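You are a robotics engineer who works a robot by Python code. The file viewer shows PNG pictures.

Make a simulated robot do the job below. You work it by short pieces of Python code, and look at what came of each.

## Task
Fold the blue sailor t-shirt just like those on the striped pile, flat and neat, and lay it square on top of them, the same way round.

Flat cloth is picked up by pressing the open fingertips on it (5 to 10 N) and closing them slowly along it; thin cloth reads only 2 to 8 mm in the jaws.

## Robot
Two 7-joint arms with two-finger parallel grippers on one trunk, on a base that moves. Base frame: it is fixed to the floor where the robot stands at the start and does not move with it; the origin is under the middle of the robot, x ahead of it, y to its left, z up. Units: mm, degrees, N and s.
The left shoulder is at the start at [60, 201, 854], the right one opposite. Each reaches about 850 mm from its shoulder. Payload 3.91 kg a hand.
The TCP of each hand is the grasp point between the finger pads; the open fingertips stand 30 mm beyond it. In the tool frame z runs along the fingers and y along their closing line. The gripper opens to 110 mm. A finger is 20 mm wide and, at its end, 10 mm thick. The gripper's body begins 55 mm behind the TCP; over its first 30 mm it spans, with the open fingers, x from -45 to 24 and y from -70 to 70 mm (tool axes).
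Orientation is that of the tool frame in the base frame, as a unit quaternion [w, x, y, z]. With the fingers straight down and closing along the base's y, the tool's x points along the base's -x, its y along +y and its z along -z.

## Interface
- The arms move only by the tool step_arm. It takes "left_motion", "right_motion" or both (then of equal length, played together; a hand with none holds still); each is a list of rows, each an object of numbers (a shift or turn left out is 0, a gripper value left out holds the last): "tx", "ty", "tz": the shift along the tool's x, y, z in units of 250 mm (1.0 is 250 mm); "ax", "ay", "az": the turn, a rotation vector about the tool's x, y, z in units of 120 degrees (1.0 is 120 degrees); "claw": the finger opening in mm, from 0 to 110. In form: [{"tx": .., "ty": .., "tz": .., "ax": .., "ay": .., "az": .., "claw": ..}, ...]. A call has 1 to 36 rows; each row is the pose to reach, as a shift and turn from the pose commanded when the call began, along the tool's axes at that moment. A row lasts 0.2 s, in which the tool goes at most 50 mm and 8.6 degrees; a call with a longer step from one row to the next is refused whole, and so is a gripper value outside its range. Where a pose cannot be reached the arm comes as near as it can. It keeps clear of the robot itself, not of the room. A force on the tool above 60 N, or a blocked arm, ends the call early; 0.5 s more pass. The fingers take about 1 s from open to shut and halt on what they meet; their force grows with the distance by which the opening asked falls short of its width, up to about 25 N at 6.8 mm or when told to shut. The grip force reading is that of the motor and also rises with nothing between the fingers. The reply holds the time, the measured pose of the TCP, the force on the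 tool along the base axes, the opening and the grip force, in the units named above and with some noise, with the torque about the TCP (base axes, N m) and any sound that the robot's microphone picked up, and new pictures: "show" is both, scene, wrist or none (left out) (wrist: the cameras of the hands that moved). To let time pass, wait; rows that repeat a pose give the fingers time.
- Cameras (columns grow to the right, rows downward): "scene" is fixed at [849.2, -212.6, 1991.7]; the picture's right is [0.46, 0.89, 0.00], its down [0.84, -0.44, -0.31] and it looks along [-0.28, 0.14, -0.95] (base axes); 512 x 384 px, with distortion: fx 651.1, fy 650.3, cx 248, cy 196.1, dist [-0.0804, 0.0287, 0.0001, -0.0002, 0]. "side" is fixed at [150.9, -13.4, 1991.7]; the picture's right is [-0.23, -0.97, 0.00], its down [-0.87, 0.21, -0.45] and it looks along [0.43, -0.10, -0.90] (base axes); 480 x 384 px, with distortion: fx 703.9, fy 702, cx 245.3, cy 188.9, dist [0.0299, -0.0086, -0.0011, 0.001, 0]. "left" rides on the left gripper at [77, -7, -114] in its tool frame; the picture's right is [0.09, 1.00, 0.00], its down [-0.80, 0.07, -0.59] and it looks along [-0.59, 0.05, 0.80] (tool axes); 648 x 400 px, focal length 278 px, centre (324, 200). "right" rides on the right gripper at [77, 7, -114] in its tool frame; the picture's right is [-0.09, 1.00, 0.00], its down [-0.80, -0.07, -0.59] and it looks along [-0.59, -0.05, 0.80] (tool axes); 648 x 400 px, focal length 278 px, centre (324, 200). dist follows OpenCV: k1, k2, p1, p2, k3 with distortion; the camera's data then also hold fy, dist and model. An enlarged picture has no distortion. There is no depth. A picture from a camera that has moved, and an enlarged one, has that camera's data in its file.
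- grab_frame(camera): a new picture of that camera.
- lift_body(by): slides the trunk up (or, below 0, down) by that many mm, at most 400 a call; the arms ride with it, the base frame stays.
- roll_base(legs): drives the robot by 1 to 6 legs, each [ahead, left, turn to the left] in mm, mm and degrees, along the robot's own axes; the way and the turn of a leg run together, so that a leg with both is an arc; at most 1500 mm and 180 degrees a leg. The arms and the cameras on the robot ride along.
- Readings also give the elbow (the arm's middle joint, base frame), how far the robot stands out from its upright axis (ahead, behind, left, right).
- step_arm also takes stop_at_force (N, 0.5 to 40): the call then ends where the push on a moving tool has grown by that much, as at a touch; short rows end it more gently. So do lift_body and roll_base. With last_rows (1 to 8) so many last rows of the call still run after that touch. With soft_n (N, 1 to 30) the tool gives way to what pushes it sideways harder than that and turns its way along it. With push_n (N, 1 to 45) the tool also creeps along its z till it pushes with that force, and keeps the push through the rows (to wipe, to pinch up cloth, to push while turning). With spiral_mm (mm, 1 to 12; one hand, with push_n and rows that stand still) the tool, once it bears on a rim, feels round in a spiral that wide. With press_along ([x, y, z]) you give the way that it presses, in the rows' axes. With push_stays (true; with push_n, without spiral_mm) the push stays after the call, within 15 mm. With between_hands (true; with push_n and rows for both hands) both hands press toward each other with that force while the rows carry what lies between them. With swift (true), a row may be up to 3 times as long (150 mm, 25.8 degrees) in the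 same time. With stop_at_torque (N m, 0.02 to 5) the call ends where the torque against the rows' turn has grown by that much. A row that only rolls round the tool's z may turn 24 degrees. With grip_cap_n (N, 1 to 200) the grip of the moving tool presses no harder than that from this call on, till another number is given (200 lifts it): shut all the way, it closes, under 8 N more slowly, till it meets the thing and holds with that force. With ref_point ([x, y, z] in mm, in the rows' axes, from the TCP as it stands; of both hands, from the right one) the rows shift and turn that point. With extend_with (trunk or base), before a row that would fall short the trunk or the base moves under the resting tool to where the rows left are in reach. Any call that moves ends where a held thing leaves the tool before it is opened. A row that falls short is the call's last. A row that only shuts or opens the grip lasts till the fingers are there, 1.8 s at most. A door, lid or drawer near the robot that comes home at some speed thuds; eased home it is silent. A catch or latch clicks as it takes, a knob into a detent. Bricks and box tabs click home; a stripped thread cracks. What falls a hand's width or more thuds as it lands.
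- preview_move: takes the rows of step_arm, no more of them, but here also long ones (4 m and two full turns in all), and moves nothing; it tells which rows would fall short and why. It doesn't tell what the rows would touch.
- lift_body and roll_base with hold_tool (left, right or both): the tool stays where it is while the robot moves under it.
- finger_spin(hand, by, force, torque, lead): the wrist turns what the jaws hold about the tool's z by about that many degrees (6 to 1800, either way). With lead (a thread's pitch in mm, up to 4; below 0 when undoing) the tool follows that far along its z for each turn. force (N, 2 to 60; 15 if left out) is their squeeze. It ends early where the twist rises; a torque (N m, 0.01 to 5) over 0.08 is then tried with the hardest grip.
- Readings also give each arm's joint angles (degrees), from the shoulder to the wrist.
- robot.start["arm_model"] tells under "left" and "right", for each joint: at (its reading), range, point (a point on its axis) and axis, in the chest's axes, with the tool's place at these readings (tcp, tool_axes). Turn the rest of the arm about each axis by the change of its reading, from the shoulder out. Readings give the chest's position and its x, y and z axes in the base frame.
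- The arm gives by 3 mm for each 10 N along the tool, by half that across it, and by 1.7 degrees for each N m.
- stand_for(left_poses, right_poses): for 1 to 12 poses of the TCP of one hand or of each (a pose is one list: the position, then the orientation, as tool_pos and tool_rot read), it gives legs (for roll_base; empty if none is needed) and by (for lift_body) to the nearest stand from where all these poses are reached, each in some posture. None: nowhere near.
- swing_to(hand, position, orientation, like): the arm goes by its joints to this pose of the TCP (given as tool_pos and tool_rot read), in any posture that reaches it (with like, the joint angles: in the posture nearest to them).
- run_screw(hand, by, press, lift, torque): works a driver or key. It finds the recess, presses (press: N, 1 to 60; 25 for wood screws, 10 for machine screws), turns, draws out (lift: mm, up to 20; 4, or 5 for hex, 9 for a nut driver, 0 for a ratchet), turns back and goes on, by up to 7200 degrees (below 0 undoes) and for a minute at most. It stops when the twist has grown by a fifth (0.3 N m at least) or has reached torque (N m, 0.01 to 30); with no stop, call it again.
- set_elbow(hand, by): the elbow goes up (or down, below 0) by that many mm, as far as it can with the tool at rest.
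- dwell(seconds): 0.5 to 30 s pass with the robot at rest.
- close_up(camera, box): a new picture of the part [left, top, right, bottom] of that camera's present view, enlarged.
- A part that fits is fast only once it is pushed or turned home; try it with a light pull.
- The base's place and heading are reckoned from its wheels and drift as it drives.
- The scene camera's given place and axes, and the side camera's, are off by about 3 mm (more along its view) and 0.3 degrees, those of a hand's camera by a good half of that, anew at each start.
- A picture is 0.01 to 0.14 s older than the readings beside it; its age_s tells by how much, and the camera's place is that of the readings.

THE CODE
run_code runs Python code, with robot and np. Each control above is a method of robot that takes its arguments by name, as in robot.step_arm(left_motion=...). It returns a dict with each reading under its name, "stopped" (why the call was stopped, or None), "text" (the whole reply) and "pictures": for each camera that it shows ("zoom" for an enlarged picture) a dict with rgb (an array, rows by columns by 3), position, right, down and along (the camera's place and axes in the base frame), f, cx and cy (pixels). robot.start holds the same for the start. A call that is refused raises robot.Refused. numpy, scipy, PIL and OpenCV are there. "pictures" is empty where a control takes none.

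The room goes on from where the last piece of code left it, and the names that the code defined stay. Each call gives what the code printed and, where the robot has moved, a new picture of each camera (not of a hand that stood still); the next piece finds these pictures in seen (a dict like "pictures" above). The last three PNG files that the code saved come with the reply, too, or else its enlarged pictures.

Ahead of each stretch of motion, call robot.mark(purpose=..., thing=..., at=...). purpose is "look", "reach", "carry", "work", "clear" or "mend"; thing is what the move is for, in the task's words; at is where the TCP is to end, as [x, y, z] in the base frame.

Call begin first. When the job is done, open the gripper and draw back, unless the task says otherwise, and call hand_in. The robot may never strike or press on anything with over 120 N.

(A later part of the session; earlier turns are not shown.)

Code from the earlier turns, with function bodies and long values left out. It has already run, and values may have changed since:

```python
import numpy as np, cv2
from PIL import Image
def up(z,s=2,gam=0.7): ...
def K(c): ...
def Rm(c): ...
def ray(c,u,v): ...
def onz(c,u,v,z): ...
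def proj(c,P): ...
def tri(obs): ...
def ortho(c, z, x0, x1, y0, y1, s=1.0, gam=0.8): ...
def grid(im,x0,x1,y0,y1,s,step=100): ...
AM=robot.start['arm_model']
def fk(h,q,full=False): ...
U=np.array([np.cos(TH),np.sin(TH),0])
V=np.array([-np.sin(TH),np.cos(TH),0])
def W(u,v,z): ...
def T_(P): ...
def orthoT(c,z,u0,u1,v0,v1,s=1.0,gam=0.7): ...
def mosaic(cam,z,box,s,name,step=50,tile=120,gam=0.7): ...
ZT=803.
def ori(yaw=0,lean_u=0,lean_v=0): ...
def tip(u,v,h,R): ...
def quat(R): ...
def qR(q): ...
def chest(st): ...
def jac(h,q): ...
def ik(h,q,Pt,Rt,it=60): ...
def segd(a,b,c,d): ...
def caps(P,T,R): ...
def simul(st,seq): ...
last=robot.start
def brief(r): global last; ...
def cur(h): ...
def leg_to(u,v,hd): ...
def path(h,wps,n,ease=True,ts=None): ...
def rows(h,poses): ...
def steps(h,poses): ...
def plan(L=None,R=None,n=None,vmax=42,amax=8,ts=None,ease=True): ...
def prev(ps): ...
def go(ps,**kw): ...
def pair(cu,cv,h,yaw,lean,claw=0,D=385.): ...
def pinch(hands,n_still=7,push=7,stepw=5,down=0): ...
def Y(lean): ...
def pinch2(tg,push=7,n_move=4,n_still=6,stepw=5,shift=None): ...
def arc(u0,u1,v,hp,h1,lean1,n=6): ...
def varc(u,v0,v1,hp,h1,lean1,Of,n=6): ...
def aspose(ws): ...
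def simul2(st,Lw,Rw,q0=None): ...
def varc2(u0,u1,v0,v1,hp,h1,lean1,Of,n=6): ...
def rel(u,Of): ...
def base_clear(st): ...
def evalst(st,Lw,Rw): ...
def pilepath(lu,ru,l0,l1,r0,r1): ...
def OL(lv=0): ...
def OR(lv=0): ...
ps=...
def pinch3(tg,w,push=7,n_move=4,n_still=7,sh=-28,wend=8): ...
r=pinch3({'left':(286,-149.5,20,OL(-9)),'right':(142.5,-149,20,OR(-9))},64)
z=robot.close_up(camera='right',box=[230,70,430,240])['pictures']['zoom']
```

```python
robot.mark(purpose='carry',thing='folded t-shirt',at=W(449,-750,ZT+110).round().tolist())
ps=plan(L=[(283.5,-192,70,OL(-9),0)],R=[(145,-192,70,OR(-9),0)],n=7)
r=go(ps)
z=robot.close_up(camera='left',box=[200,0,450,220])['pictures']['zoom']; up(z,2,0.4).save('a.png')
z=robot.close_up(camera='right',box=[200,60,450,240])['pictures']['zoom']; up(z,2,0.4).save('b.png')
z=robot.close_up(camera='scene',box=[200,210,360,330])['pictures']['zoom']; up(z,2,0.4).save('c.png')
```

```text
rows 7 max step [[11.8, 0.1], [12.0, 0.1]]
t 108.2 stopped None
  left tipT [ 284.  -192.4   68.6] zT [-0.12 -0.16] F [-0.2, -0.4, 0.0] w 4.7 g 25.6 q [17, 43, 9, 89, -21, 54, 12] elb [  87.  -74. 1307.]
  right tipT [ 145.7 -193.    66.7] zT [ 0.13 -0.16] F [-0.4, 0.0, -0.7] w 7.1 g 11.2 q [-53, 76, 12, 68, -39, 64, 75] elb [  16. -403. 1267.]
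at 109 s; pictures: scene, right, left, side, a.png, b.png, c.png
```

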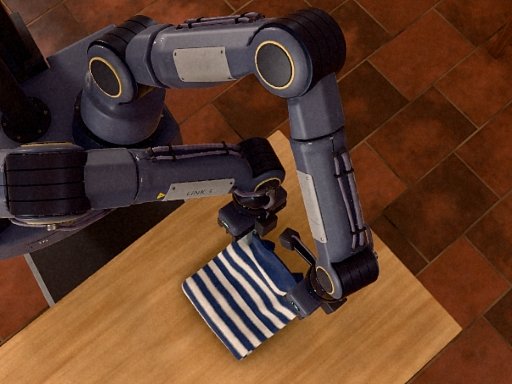

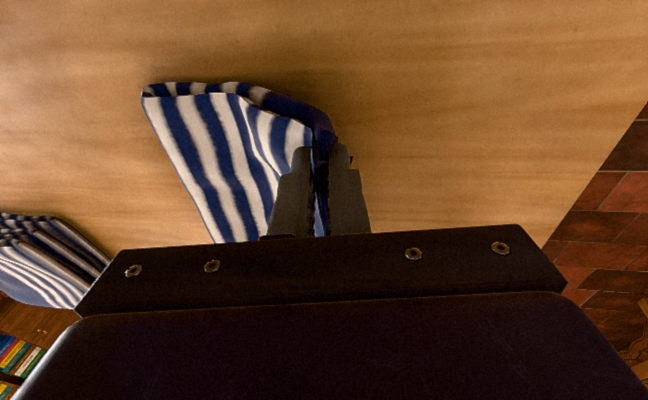

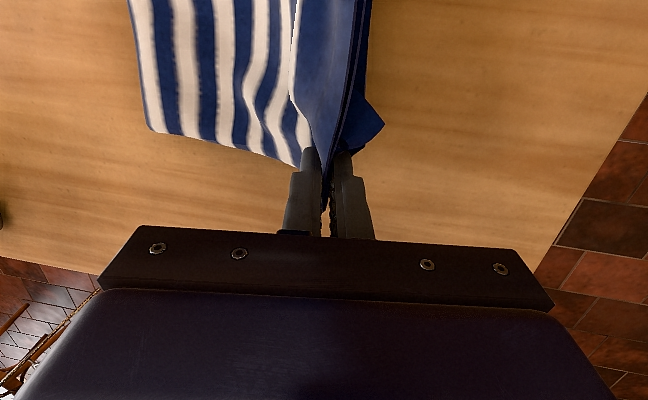

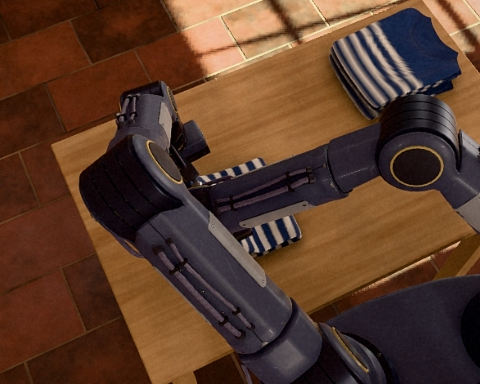

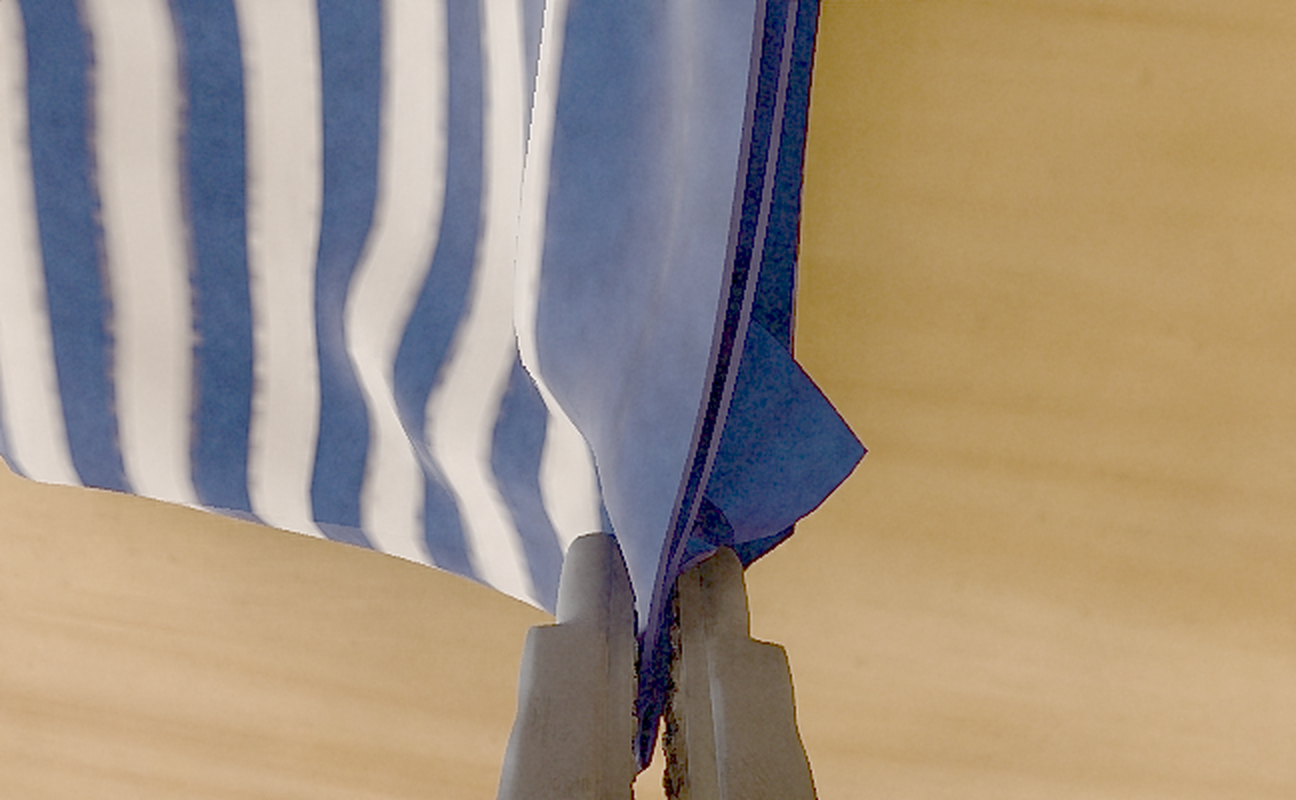

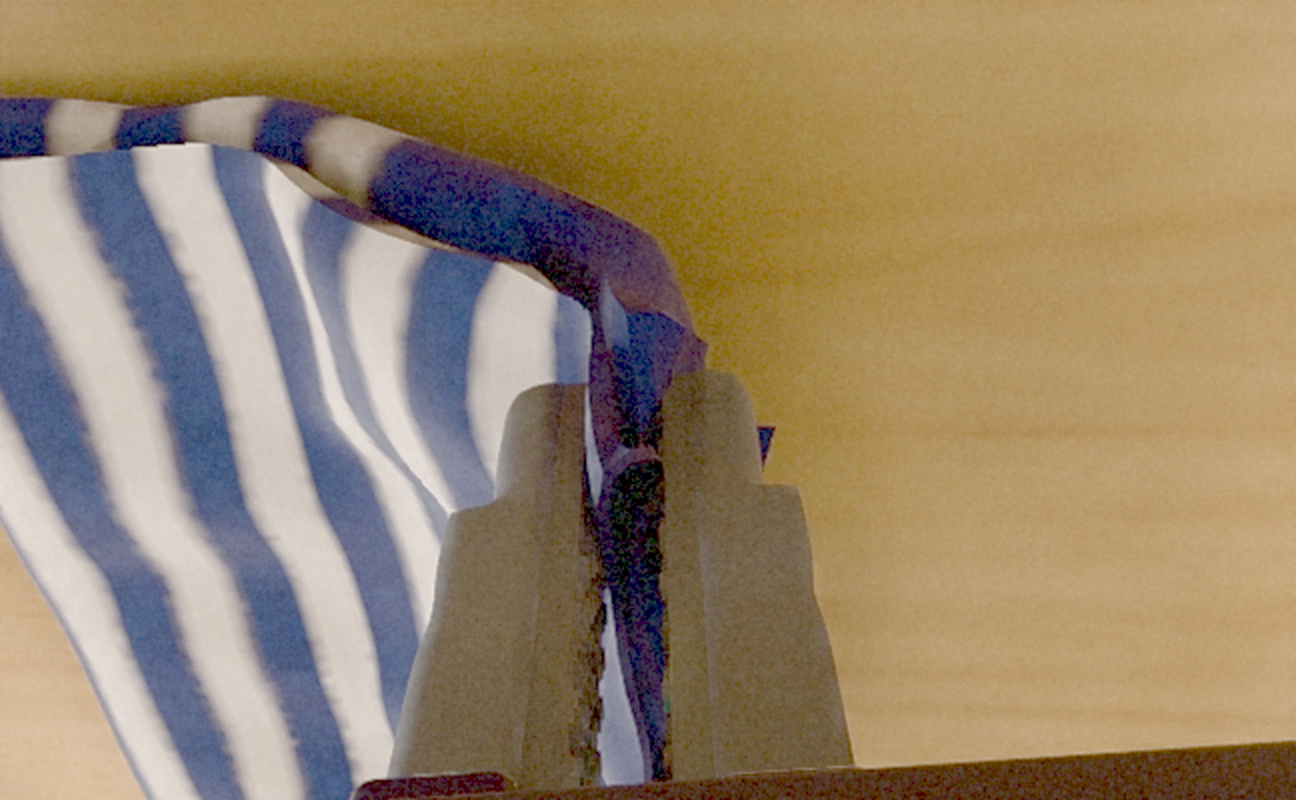

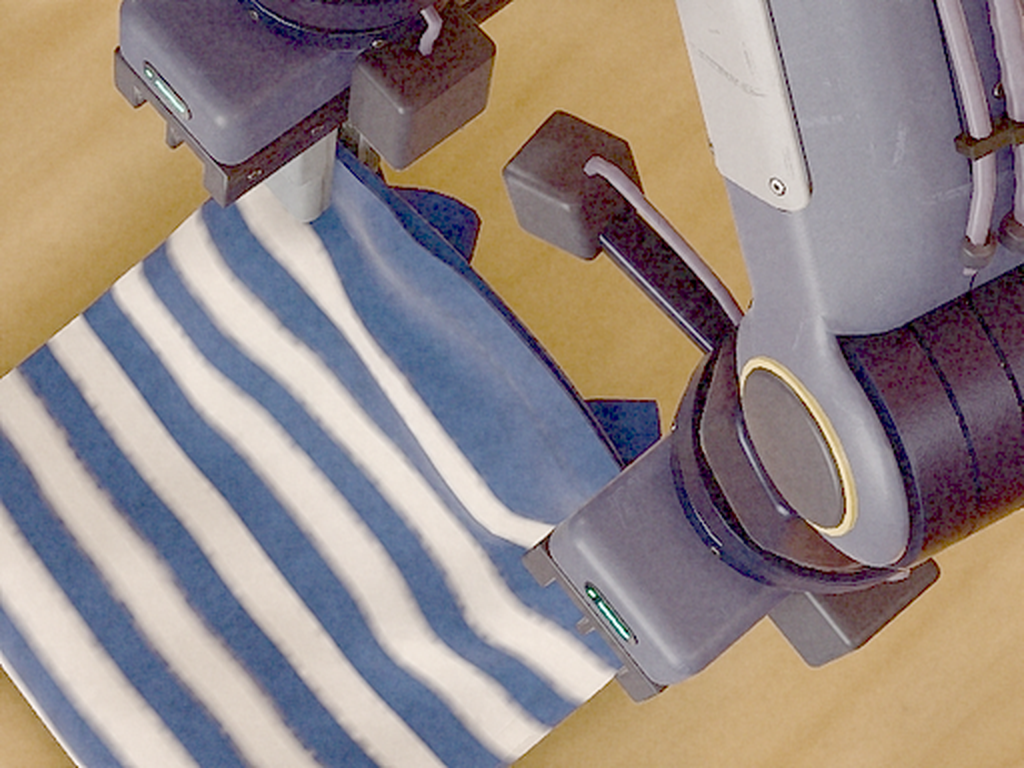

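```python
A=(-237,-382,-8.2,1097)
def HP(u,v,h,ll,lr,lu=-3,ru=12): return (u+69,v,h,ori(0,lu,ll),0),(u-69,v,h,ori(0,ru,lr),0)
for B in [(-250,-680,-30,1097),(-248,-690,-27,1097),(-250,-670,-33,1097)]:
    print('B',B,[base_clear(tuple(np.array(A)+(np.array(B)-A)*t)) for t in (0.25,.5,.75,1)])
    for ll,lr in [(0,12),(0,22),(8,22)]:
        H=HP(255,-490,210,ll,lr)
        print('  H',ll,lr,[evalst(tuple(np.array(A)+(np.array(B)-A)*t),[H[0]],[H[1]]) for t in (0,.5,1)])
    for l0,r0,l1,r1 in [(0,22,18,26),(8,22,18,26),(0,14,15,22)]:
        wp=[HP(379,-570,250,l0,r0),HP(379,-650,165,(l0+l1)/2,(r0+r1)/2),HP(379,-738,85,l1,r1),HP(379,-780,100,l1-8,r1)]
        print('  P',l0,r0,l1,r1,[evalst(B,[w[0]],[w[1]]) for w in wp])
```

```text
B (-250, -680, -30, 1097) [(109, 59), (75, 50), (59, 38), (27, 25)]
  H 0 12 [(0, 591, 376, 32), (0, 500, 462, 32), (0, 462, 574, 25)]
  H 0 22 [(0, 591, 369, 31), (0, 500, 444, 31), (0, 462, 550, 31)]
  H 8 22 [(0, 607, 369, 32), (0, 508, 444, 32), (0, 459, 550, 32)]
  P 0 22 18 26 [(0, 591, 629, 31), (0, 588, 585, 32), (0, 623, 564, 32), (0, 628, 563, 32)]
  P 8 22 18 26 [(0, 593, 629, 13), (0, 592, 585, 32), (0, 623, 564, 32), (0, 628, 563, 32)]
  P 0 14 15 22 [(0, 591, 642, 7), (0, 586, 591, 33), (0, 618, 565, 32), (0, 623, 562, 32)]
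B (-248, -690, -27, 1097) [(106, 59), (70, 53), (53, 43), (23, 32)]
  H 0 12 [(0, 591, 376, 32), (0, 502, 459, 32), (0, 468, 572, 24)]
  H 0 22 [(0, 591, 369, 31), (0, 502, 440, 31), (0, 468, 547, 31)]
  H 8 22 [(0, 607, 369, 32), (0, 511, 440, 32), (0, 465, 547, 32)]
  P 0 22 18 26 [(0, 597, 622, 31), (0, 593, 575, 32), (0, 627, 553, 32), (0, 633, 550, 32)]
  P 8 22 18 26 [(0, 598, 622, 11), (0, 596, 575, 32), (0, 627, 553, 32), (0, 633, 550, 32)]
  P 0 14 15 22 [(0, 597, 636, 5), (0, 591, 583, 31), (0, 622, 554, 32), (0, 627, 550, 32)]
B (-250, -670, -33, 1097) [(111, 57), (81, 46), (64, 31), (29, 18)]
  H 0 12 [(0, 591, 376, 32), (0, 496, 464, 32), (0, 455, 575, 26)]
  H 0 22 [(0, 591, 369, 31), (0, 496, 447, 31), (0, 455, 551, 31)]
  H 8 22 [(0, 607, 369, 32), (0, 505, 447, 32), (0, 452, 551, 32)]
  P 0 22 18 26 [(0, 584, 634, 31), (0, 581, 592, 32), (0, 617, 574, 32), (0, 623, 573, 32)]
  P 8 22 18 26 [(0, 587, 634, 16), (0, 585, 592, 32), (0, 617, 574, 32), (0, 623, 573, 32)]
  P 0 14 15 22 [(0, 584, 646, 9), (0, 580, 598, 33), (0, 612, 574, 32), (0, 617, 573, 32)]
at 109 s; pictures: none, as the robot has not moved
```

```python
wp=[HP(215,-250,148,-7,-3,-6,9),HP(222,-335,198,-3,7,-5,10),HP(255,-490,212,2,20)]
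ps=plan(L=[w[0] for w in wp],R=[w[1] for w in wp],ts=[0,.28,.56,1],vmax=24)
r=prev(ps)
if 'every row' in r['text']:
    r=go(ps)
    z=robot.close_up(camera='left',box=[170,0,470,220])['pictures']['zoom']; up(z,2,0.4).save('a.png')
    z=robot.close_up(camera='right',box=[170,0,470,240])['pictures']['zoom']; up(z,2,0.4).save('b.png')
```

```text
rows 21 max step [[22.4, 1.0], [23.0, 2.3]]
every row is in reach
t 113.8 stopped None
  left tipT [ 323.7 -490.1  211.1] zT [-0.05  0.04] F [-0.7, 0.0, 0.6] w 4.7 g 25.2 q [-24, 61, 9, 48, -25, 85, 43] elb [ 107. -285. 1293.]
  right tipT [ 186.5 -489.7  210.7] zT [0.2  0.34] F [0.1, 0.1, -0.4] w 7.1 g 11.3 q [3, 24, 27, 110, -19, 40, 24] elb [ -87. -722. 1384.]
at 114 s; pictures: scene, right, left, side, a.png, b.png
```

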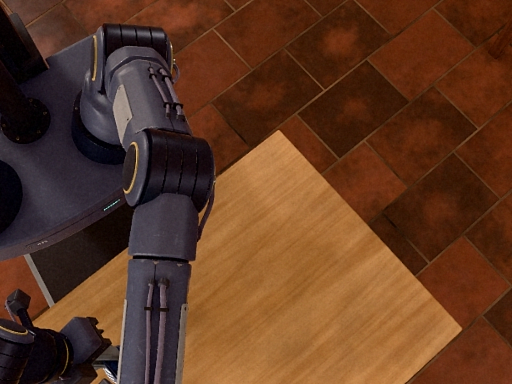

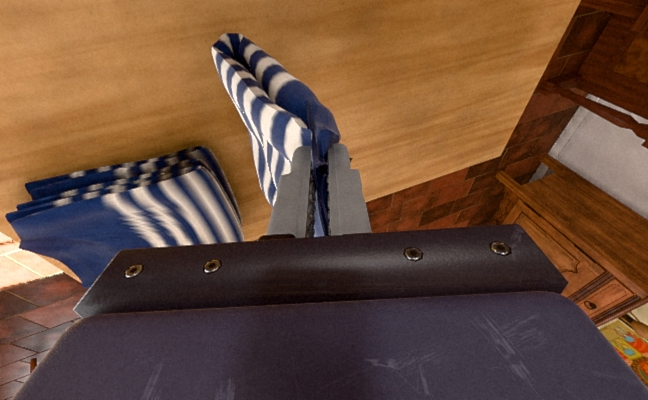

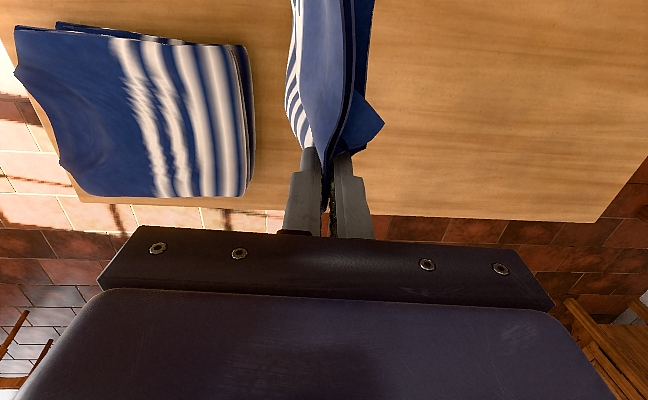

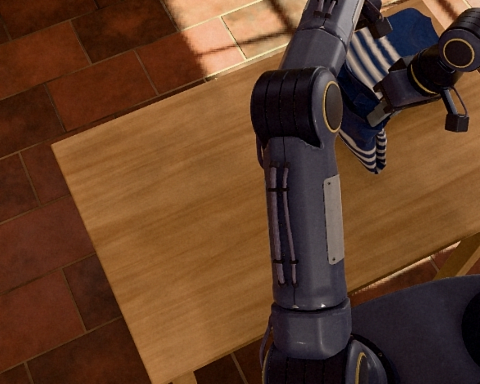

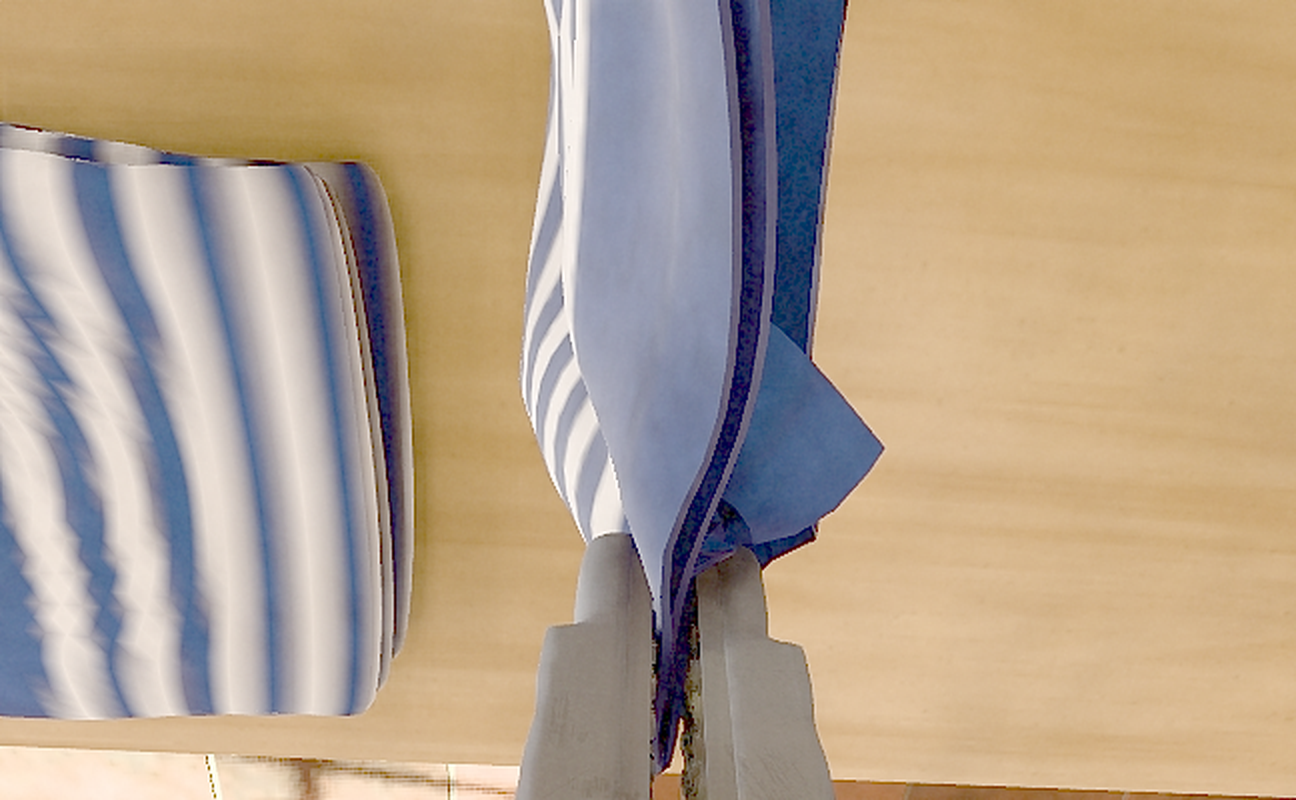

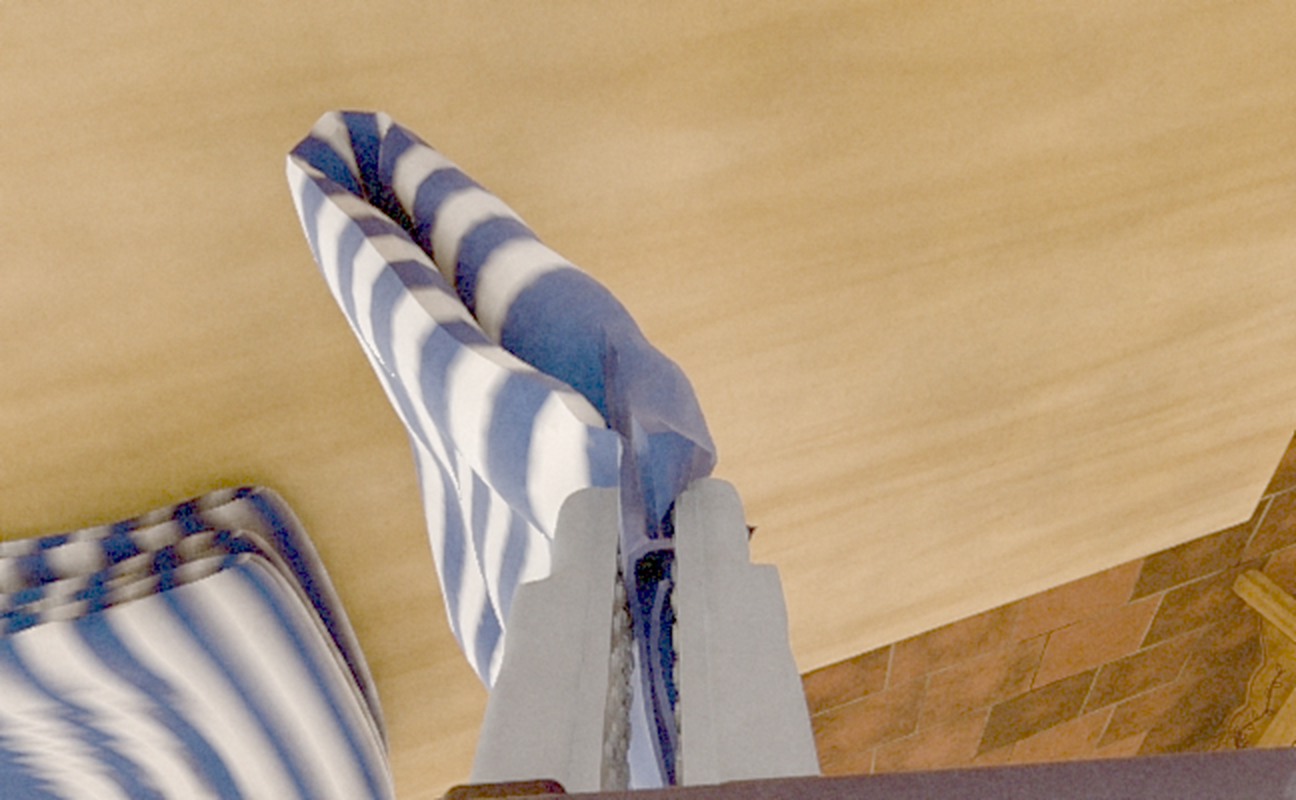

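```python
preL=robot.close_up(camera='left',box=[0,10,280,210])['pictures']['zoom']
lg=leg_to(-248,-675,-29); print(lg)
r=brief(robot.roll_base(legs=[lg],hold_tool='both')); print(r['text'][:200]); print(r['robot x, y, heading'],T_(r['chest position']))
```

```text
[88.4665413681811, -280.4325526061636, -20.8]
t 121.2 stopped None
  left tipT [ 325.1 -486.5  210.5] zT [-0.05  0.04] F [-0.2, -0.3, 0.1] w 4.7 g 25.1 q [22, 17, -4, 91, -20, 67, 11] elb [  60. -444. 1388.]
  right tipT [ 188.3 -486.5  210.8] zT [0.2  0.34] F [-0.2, 0.0, -0.7] w 7.1 g 11.1 q [-52, 65, 27, 66, -30, 52, 53] elb [ -35. -813. 1313.]
time: 121.2
left_tool_pos: [827.3, -321.5, 1043.4]
left_tool_rot: [-0.027, -0.105, 0.994, 0.015]
left_wrist_force: [-0.2, -0.3, 0.1]
left_torque: [0.0, 0.01, 0.0]
left_gripper_width: 4.7
left_grip_for
[309.3, -623.9, -16.4] [-240.11345603 -672.85387584 1097.3       ]
at 122 s; pictures: scene, right, left, side, 333_zoom.png
```

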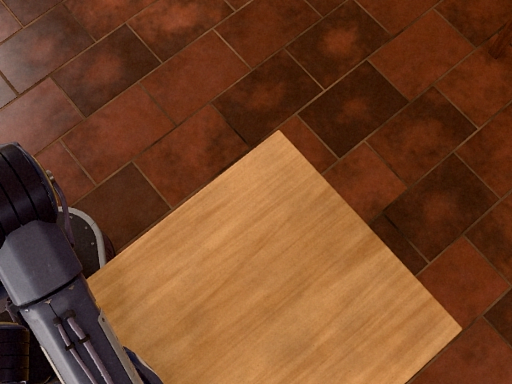

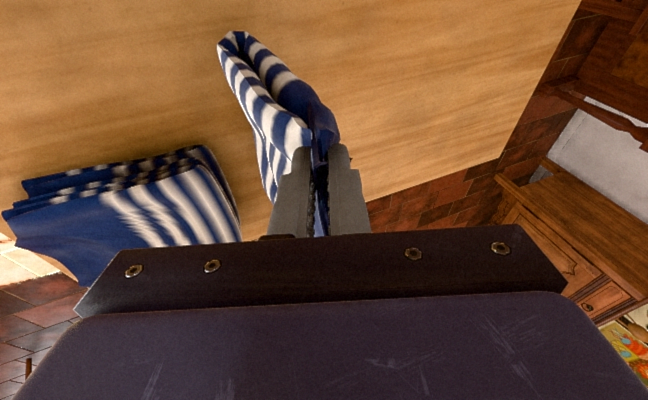

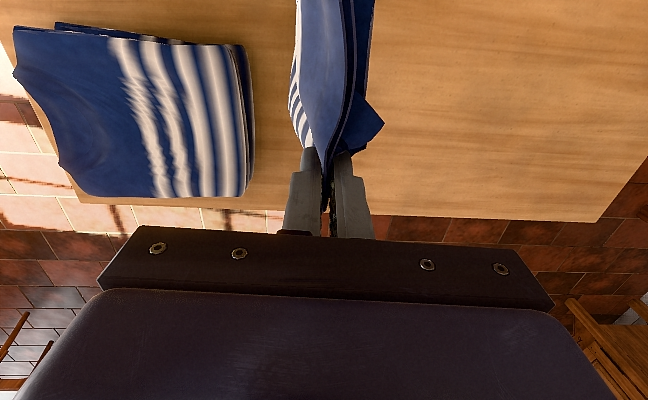

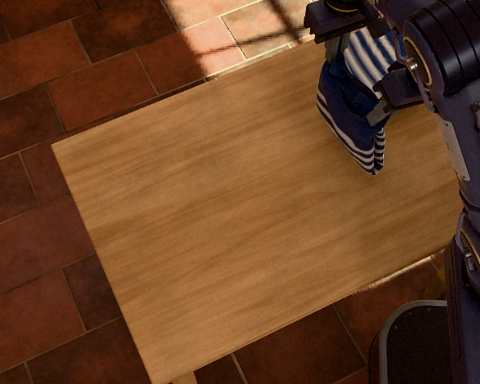

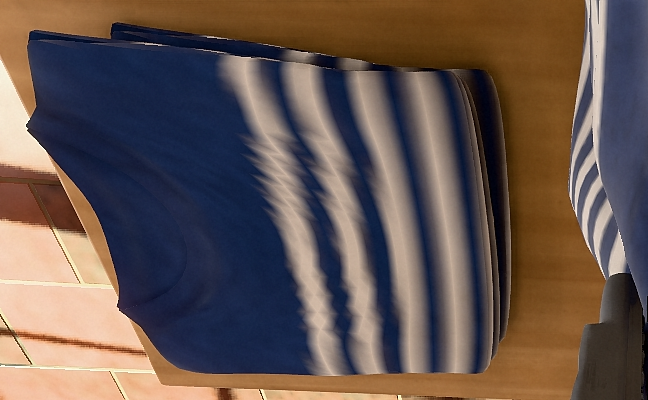

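```python
ZL=robot.close_up(camera='left',box=[0,10,280,210])['pictures']['zoom']; up(ZL,2,0.5).save('a.png')
ZR=robot.close_up(camera='right',box=[0,120,260,300])['pictures']['zoom']; up(ZR,2,0.5).save('b.png')
ZS=robot.close_up(camera='side',box=[290,30,440,180])['pictures']['zoom']; up(ZS,2,0.45).save('c.png')
```

```text
at 122 s; pictures: a.png, b.png, c.png
```

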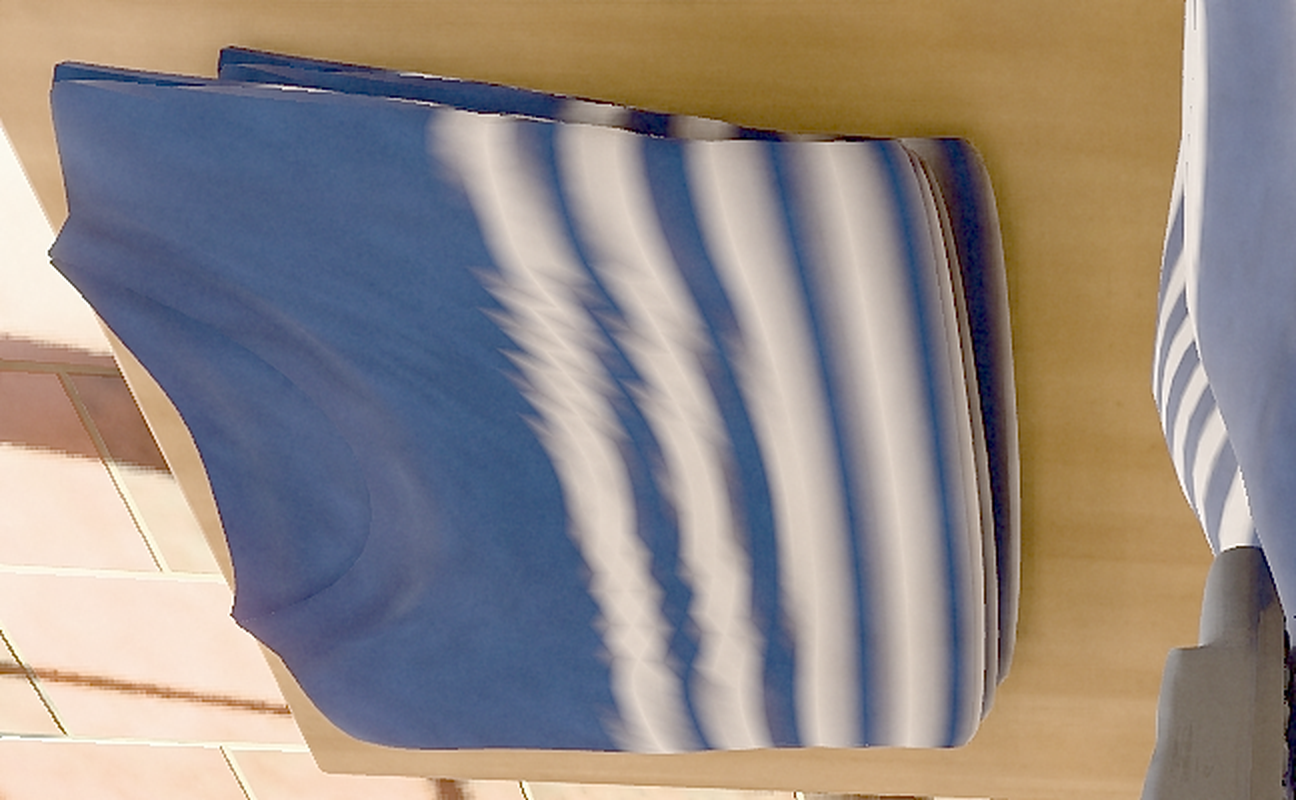

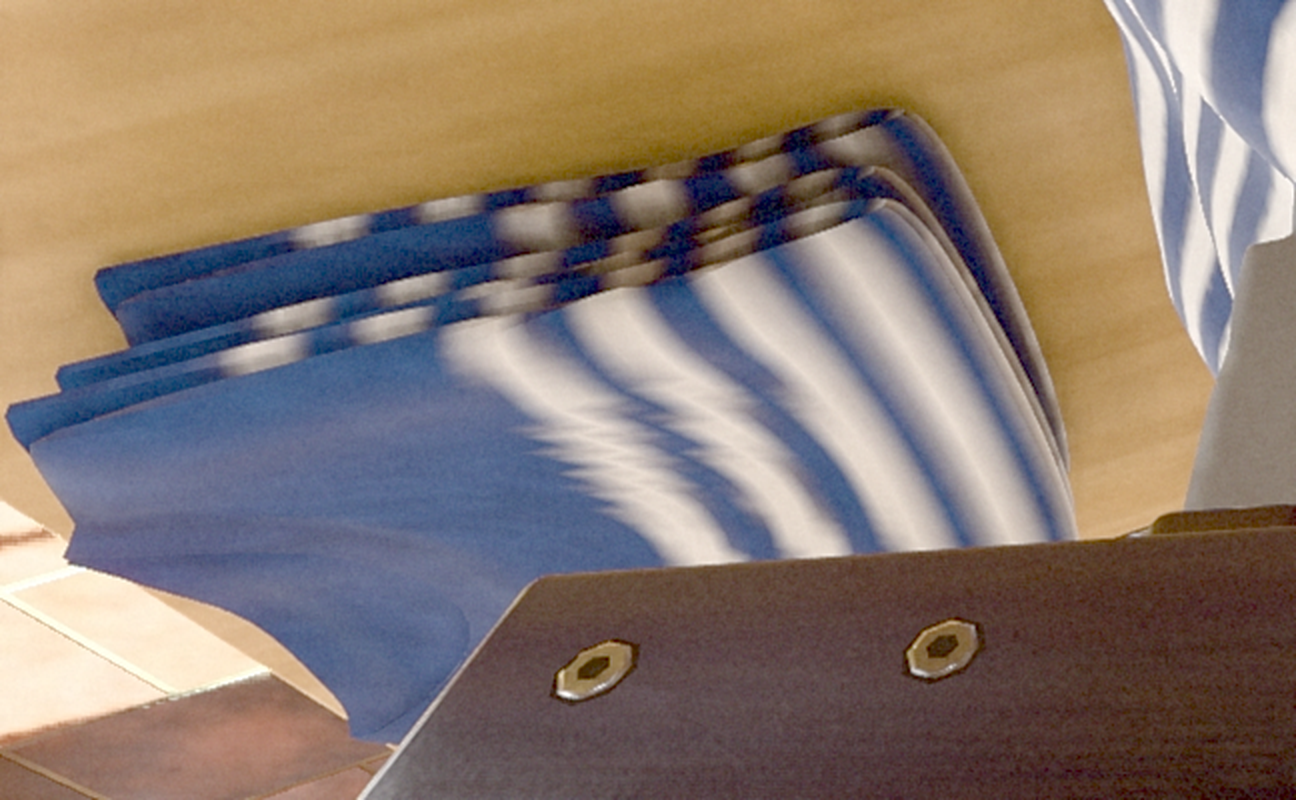

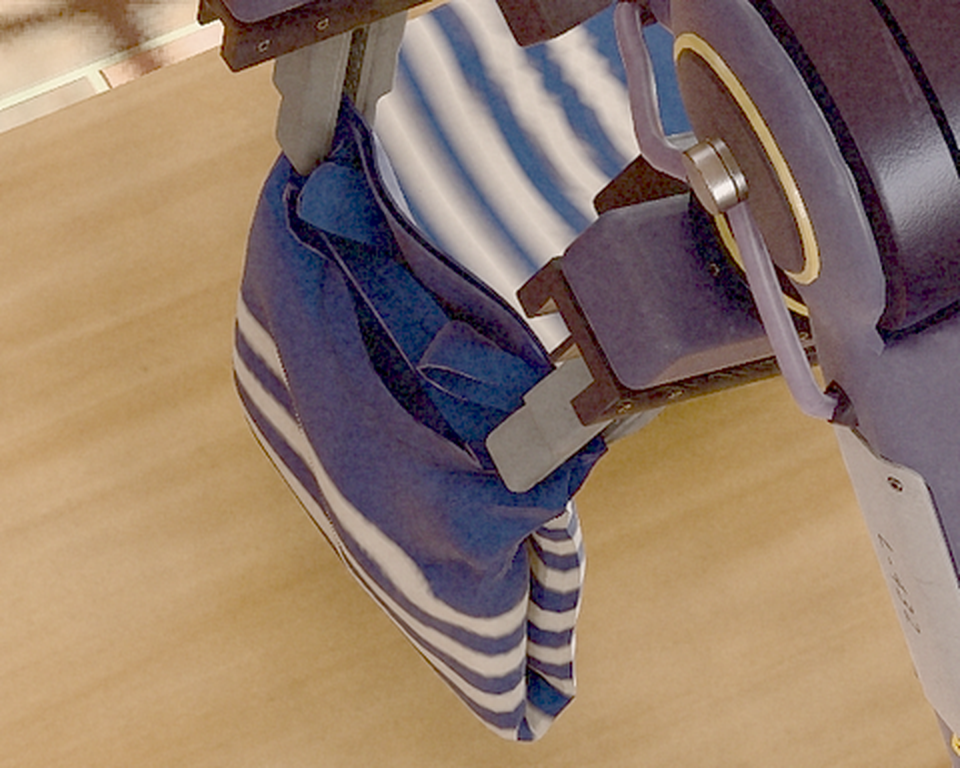

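```python
for n_,a,b in [('tip near',(50,257),(65,560)),('tip far',(232,613),(352,736)),('shoulder near',(52,85),(30,447)),('hem near top shirt',(57,64),(8,408)),('bottom shirt hem',(222,48),(96,272)),('fold near',(905,142),(880,199)),('stripe1 edge',(440,112),(447,328))]:
    P,e=tri([(ZL,a[0]/2,a[1]/2),(ZR,b[0]/2,b[1]/2)]); print(n_,(T_(P)-[0,0,ZT]).round(1),e)
im,_=orthoT(ZL,ZT+55,250,530,-860,-540,s=3.5,gam=0.6); Image.fromarray(grid(im,250,530,-860,-540,3.5,20)).save('a.png')
ZR2=robot.close_up(camera='right',box=[170,0,470,240])['pictures']['zoom']; up(ZR2,2,0.4).save('b.png')
c=seen['right']
for p in [(233,31),(218,44),(246,33)]:
    r_=ray(c,*p); o=np.array(c['position']); t=(168-T_(o)[0])/(r_@U); print(p,(T_(o+t*r_)-[0,0,ZT]).round(1))
P,e=tri([(c,233,31),(dict(ZS,position=ZS['position']+(-2*U+11*V)),527/2,740/2)]); print((T_(P)-[0,0,ZT]).round(1),e)
```

```text
tip near [ 332.2 -795.6   45.4] [array([-4.3,  0.2]), array([ 3.4, -2.3])]
tip far [ 429.9 -792.    47.2] [array([-3.6,  0.7]), array([ 2.6, -2.2])]
shoulder near [ 293.  -772.    50.1] [array([-4.3, -0.1]), array([ 3.5, -2.1])]
hem near top shirt [ 289.8 -778.1   38.4] [array([-2.4, -0. ]), array([ 2. , -1.2])]
bottom shirt hem [ 286.8 -770.9   -4.2] [array([-2., -0.]), array([ 1.8, -1. ])]
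fold near [ 289.2 -582.    45.1] [array([-3.4,  0.2]), array([ 2.9, -1.5])]
stripe1 edge [ 291.2 -686.1   49.6] [array([-0.3,  0. ]), array([ 0.3, -0.2])]
(233, 31) [ 168.  -505.8   26.5]
(218, 44) [ 168.  -522.8   54.9]
(246, 33) [ 168.  -495.6   38.4]
[ 166.2 -506.3   39.7] [array([1. , 2.1]), array([1.5, 1.9])]
at 122 s; pictures: a.png, b.png
```

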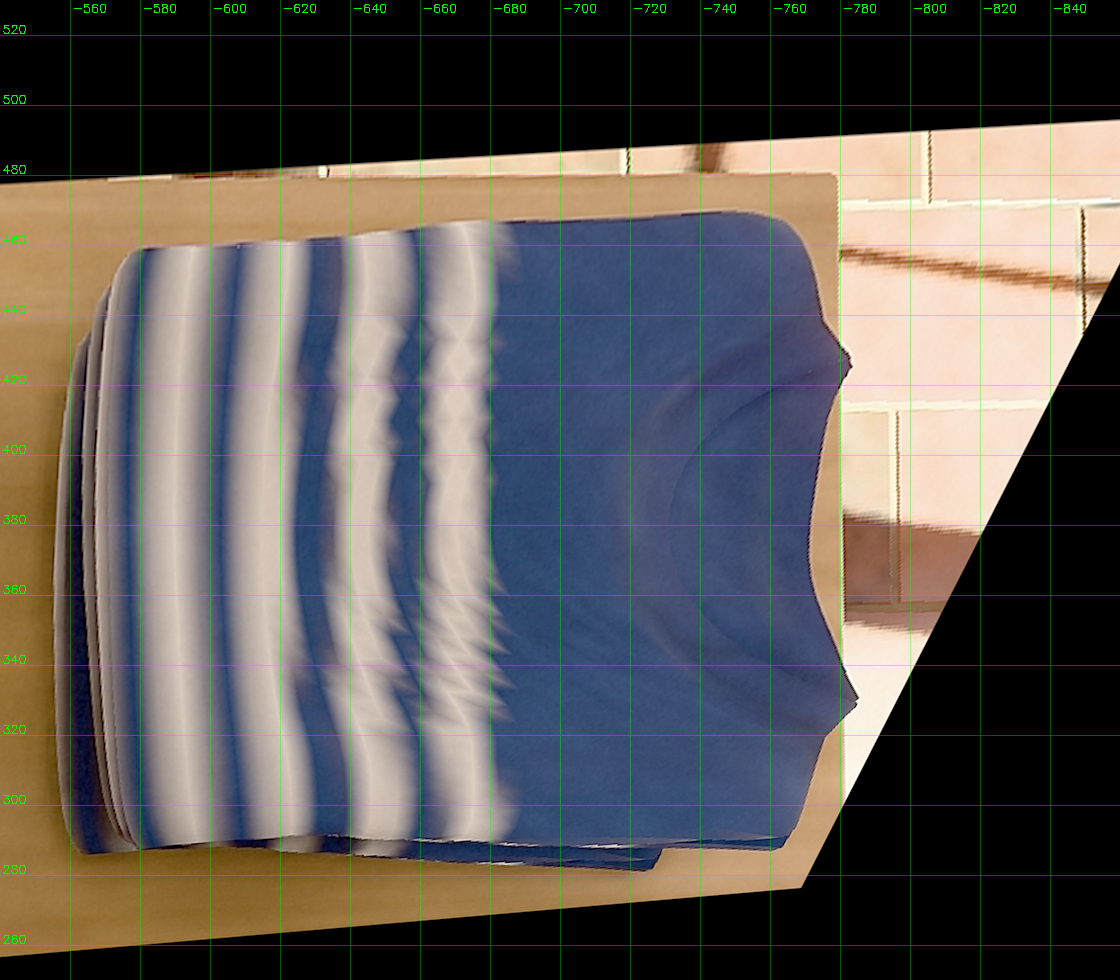

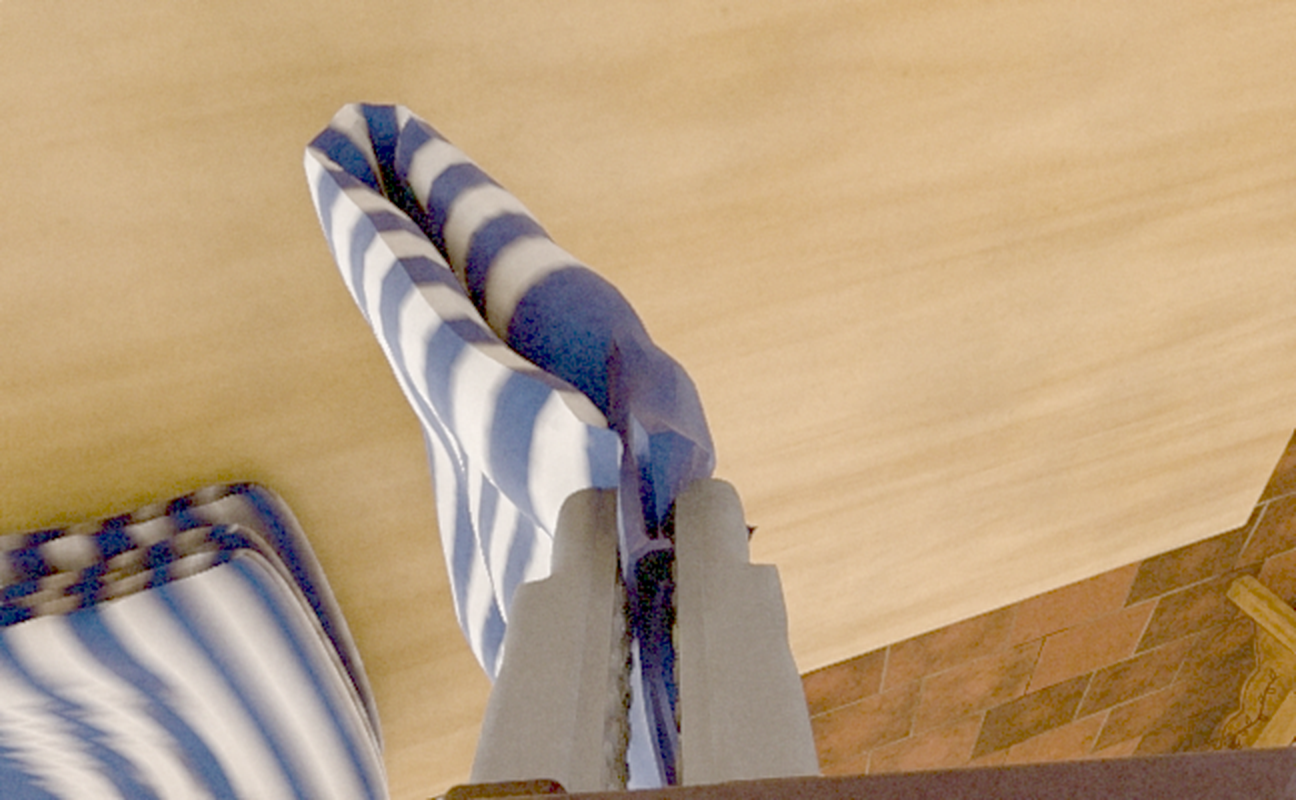

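```python
robot.mark(purpose='carry',thing='folded t-shirt onto the striped pile',at=W(448,-745,ZT+103).round().tolist())
wp=[HP(345,-503,236,1,21),HP(377,-530,234,0,22),HP(378,-568,216,2,22),HP(378,-635,182,9,24),HP(379,-692,135,15,25)]
ps=plan(L=[w[0] for w in wp],R=[w[1] for w in wp],ts=[0,.24,.4,.55,.77,1],vmax=17)
r=prev(ps)
if 'every row' in r['text']:
    r=go(ps)
    z=robot.close_up(camera='left',box=[170,0,570,250])['pictures']['zoom']; up(z,2,0.45).save('a.png')
    z=robot.close_up(camera='right',box=[120,0,520,250])['pictures']['zoom']; up(z,2,0.45).save('b.png')
    z=robot.close_up(camera='side',box=[310,0,480,136])['pictures']['zoom']; up(z,2,0.45).save('c.png')
```

```text
rows 29 max step [[16.4, 1.6], [16.1, 0.5]]
every row is in reach
t 128.4 stopped None
  left tipT [ 446.8 -694.1  134.6] zT [-0.05  0.26] F [-0.1, 0.4, 0.0] w 4.7 g 25.0 q [1, 60, -8, 46, -26, 83, 30] elb [ 192. -612. 1257.]
  right tipT [ 309.4 -694.3  135.3] zT [0.2  0.42] F [0.0, 0.3, -0.5] w 7.1 g 10.6 q [-23, 71, 30, 63, -28, 49, 23] elb [   8. -951. 1246.]
at 129 s; pictures: scene, right, left, side, a.png, b.png, c.png
```

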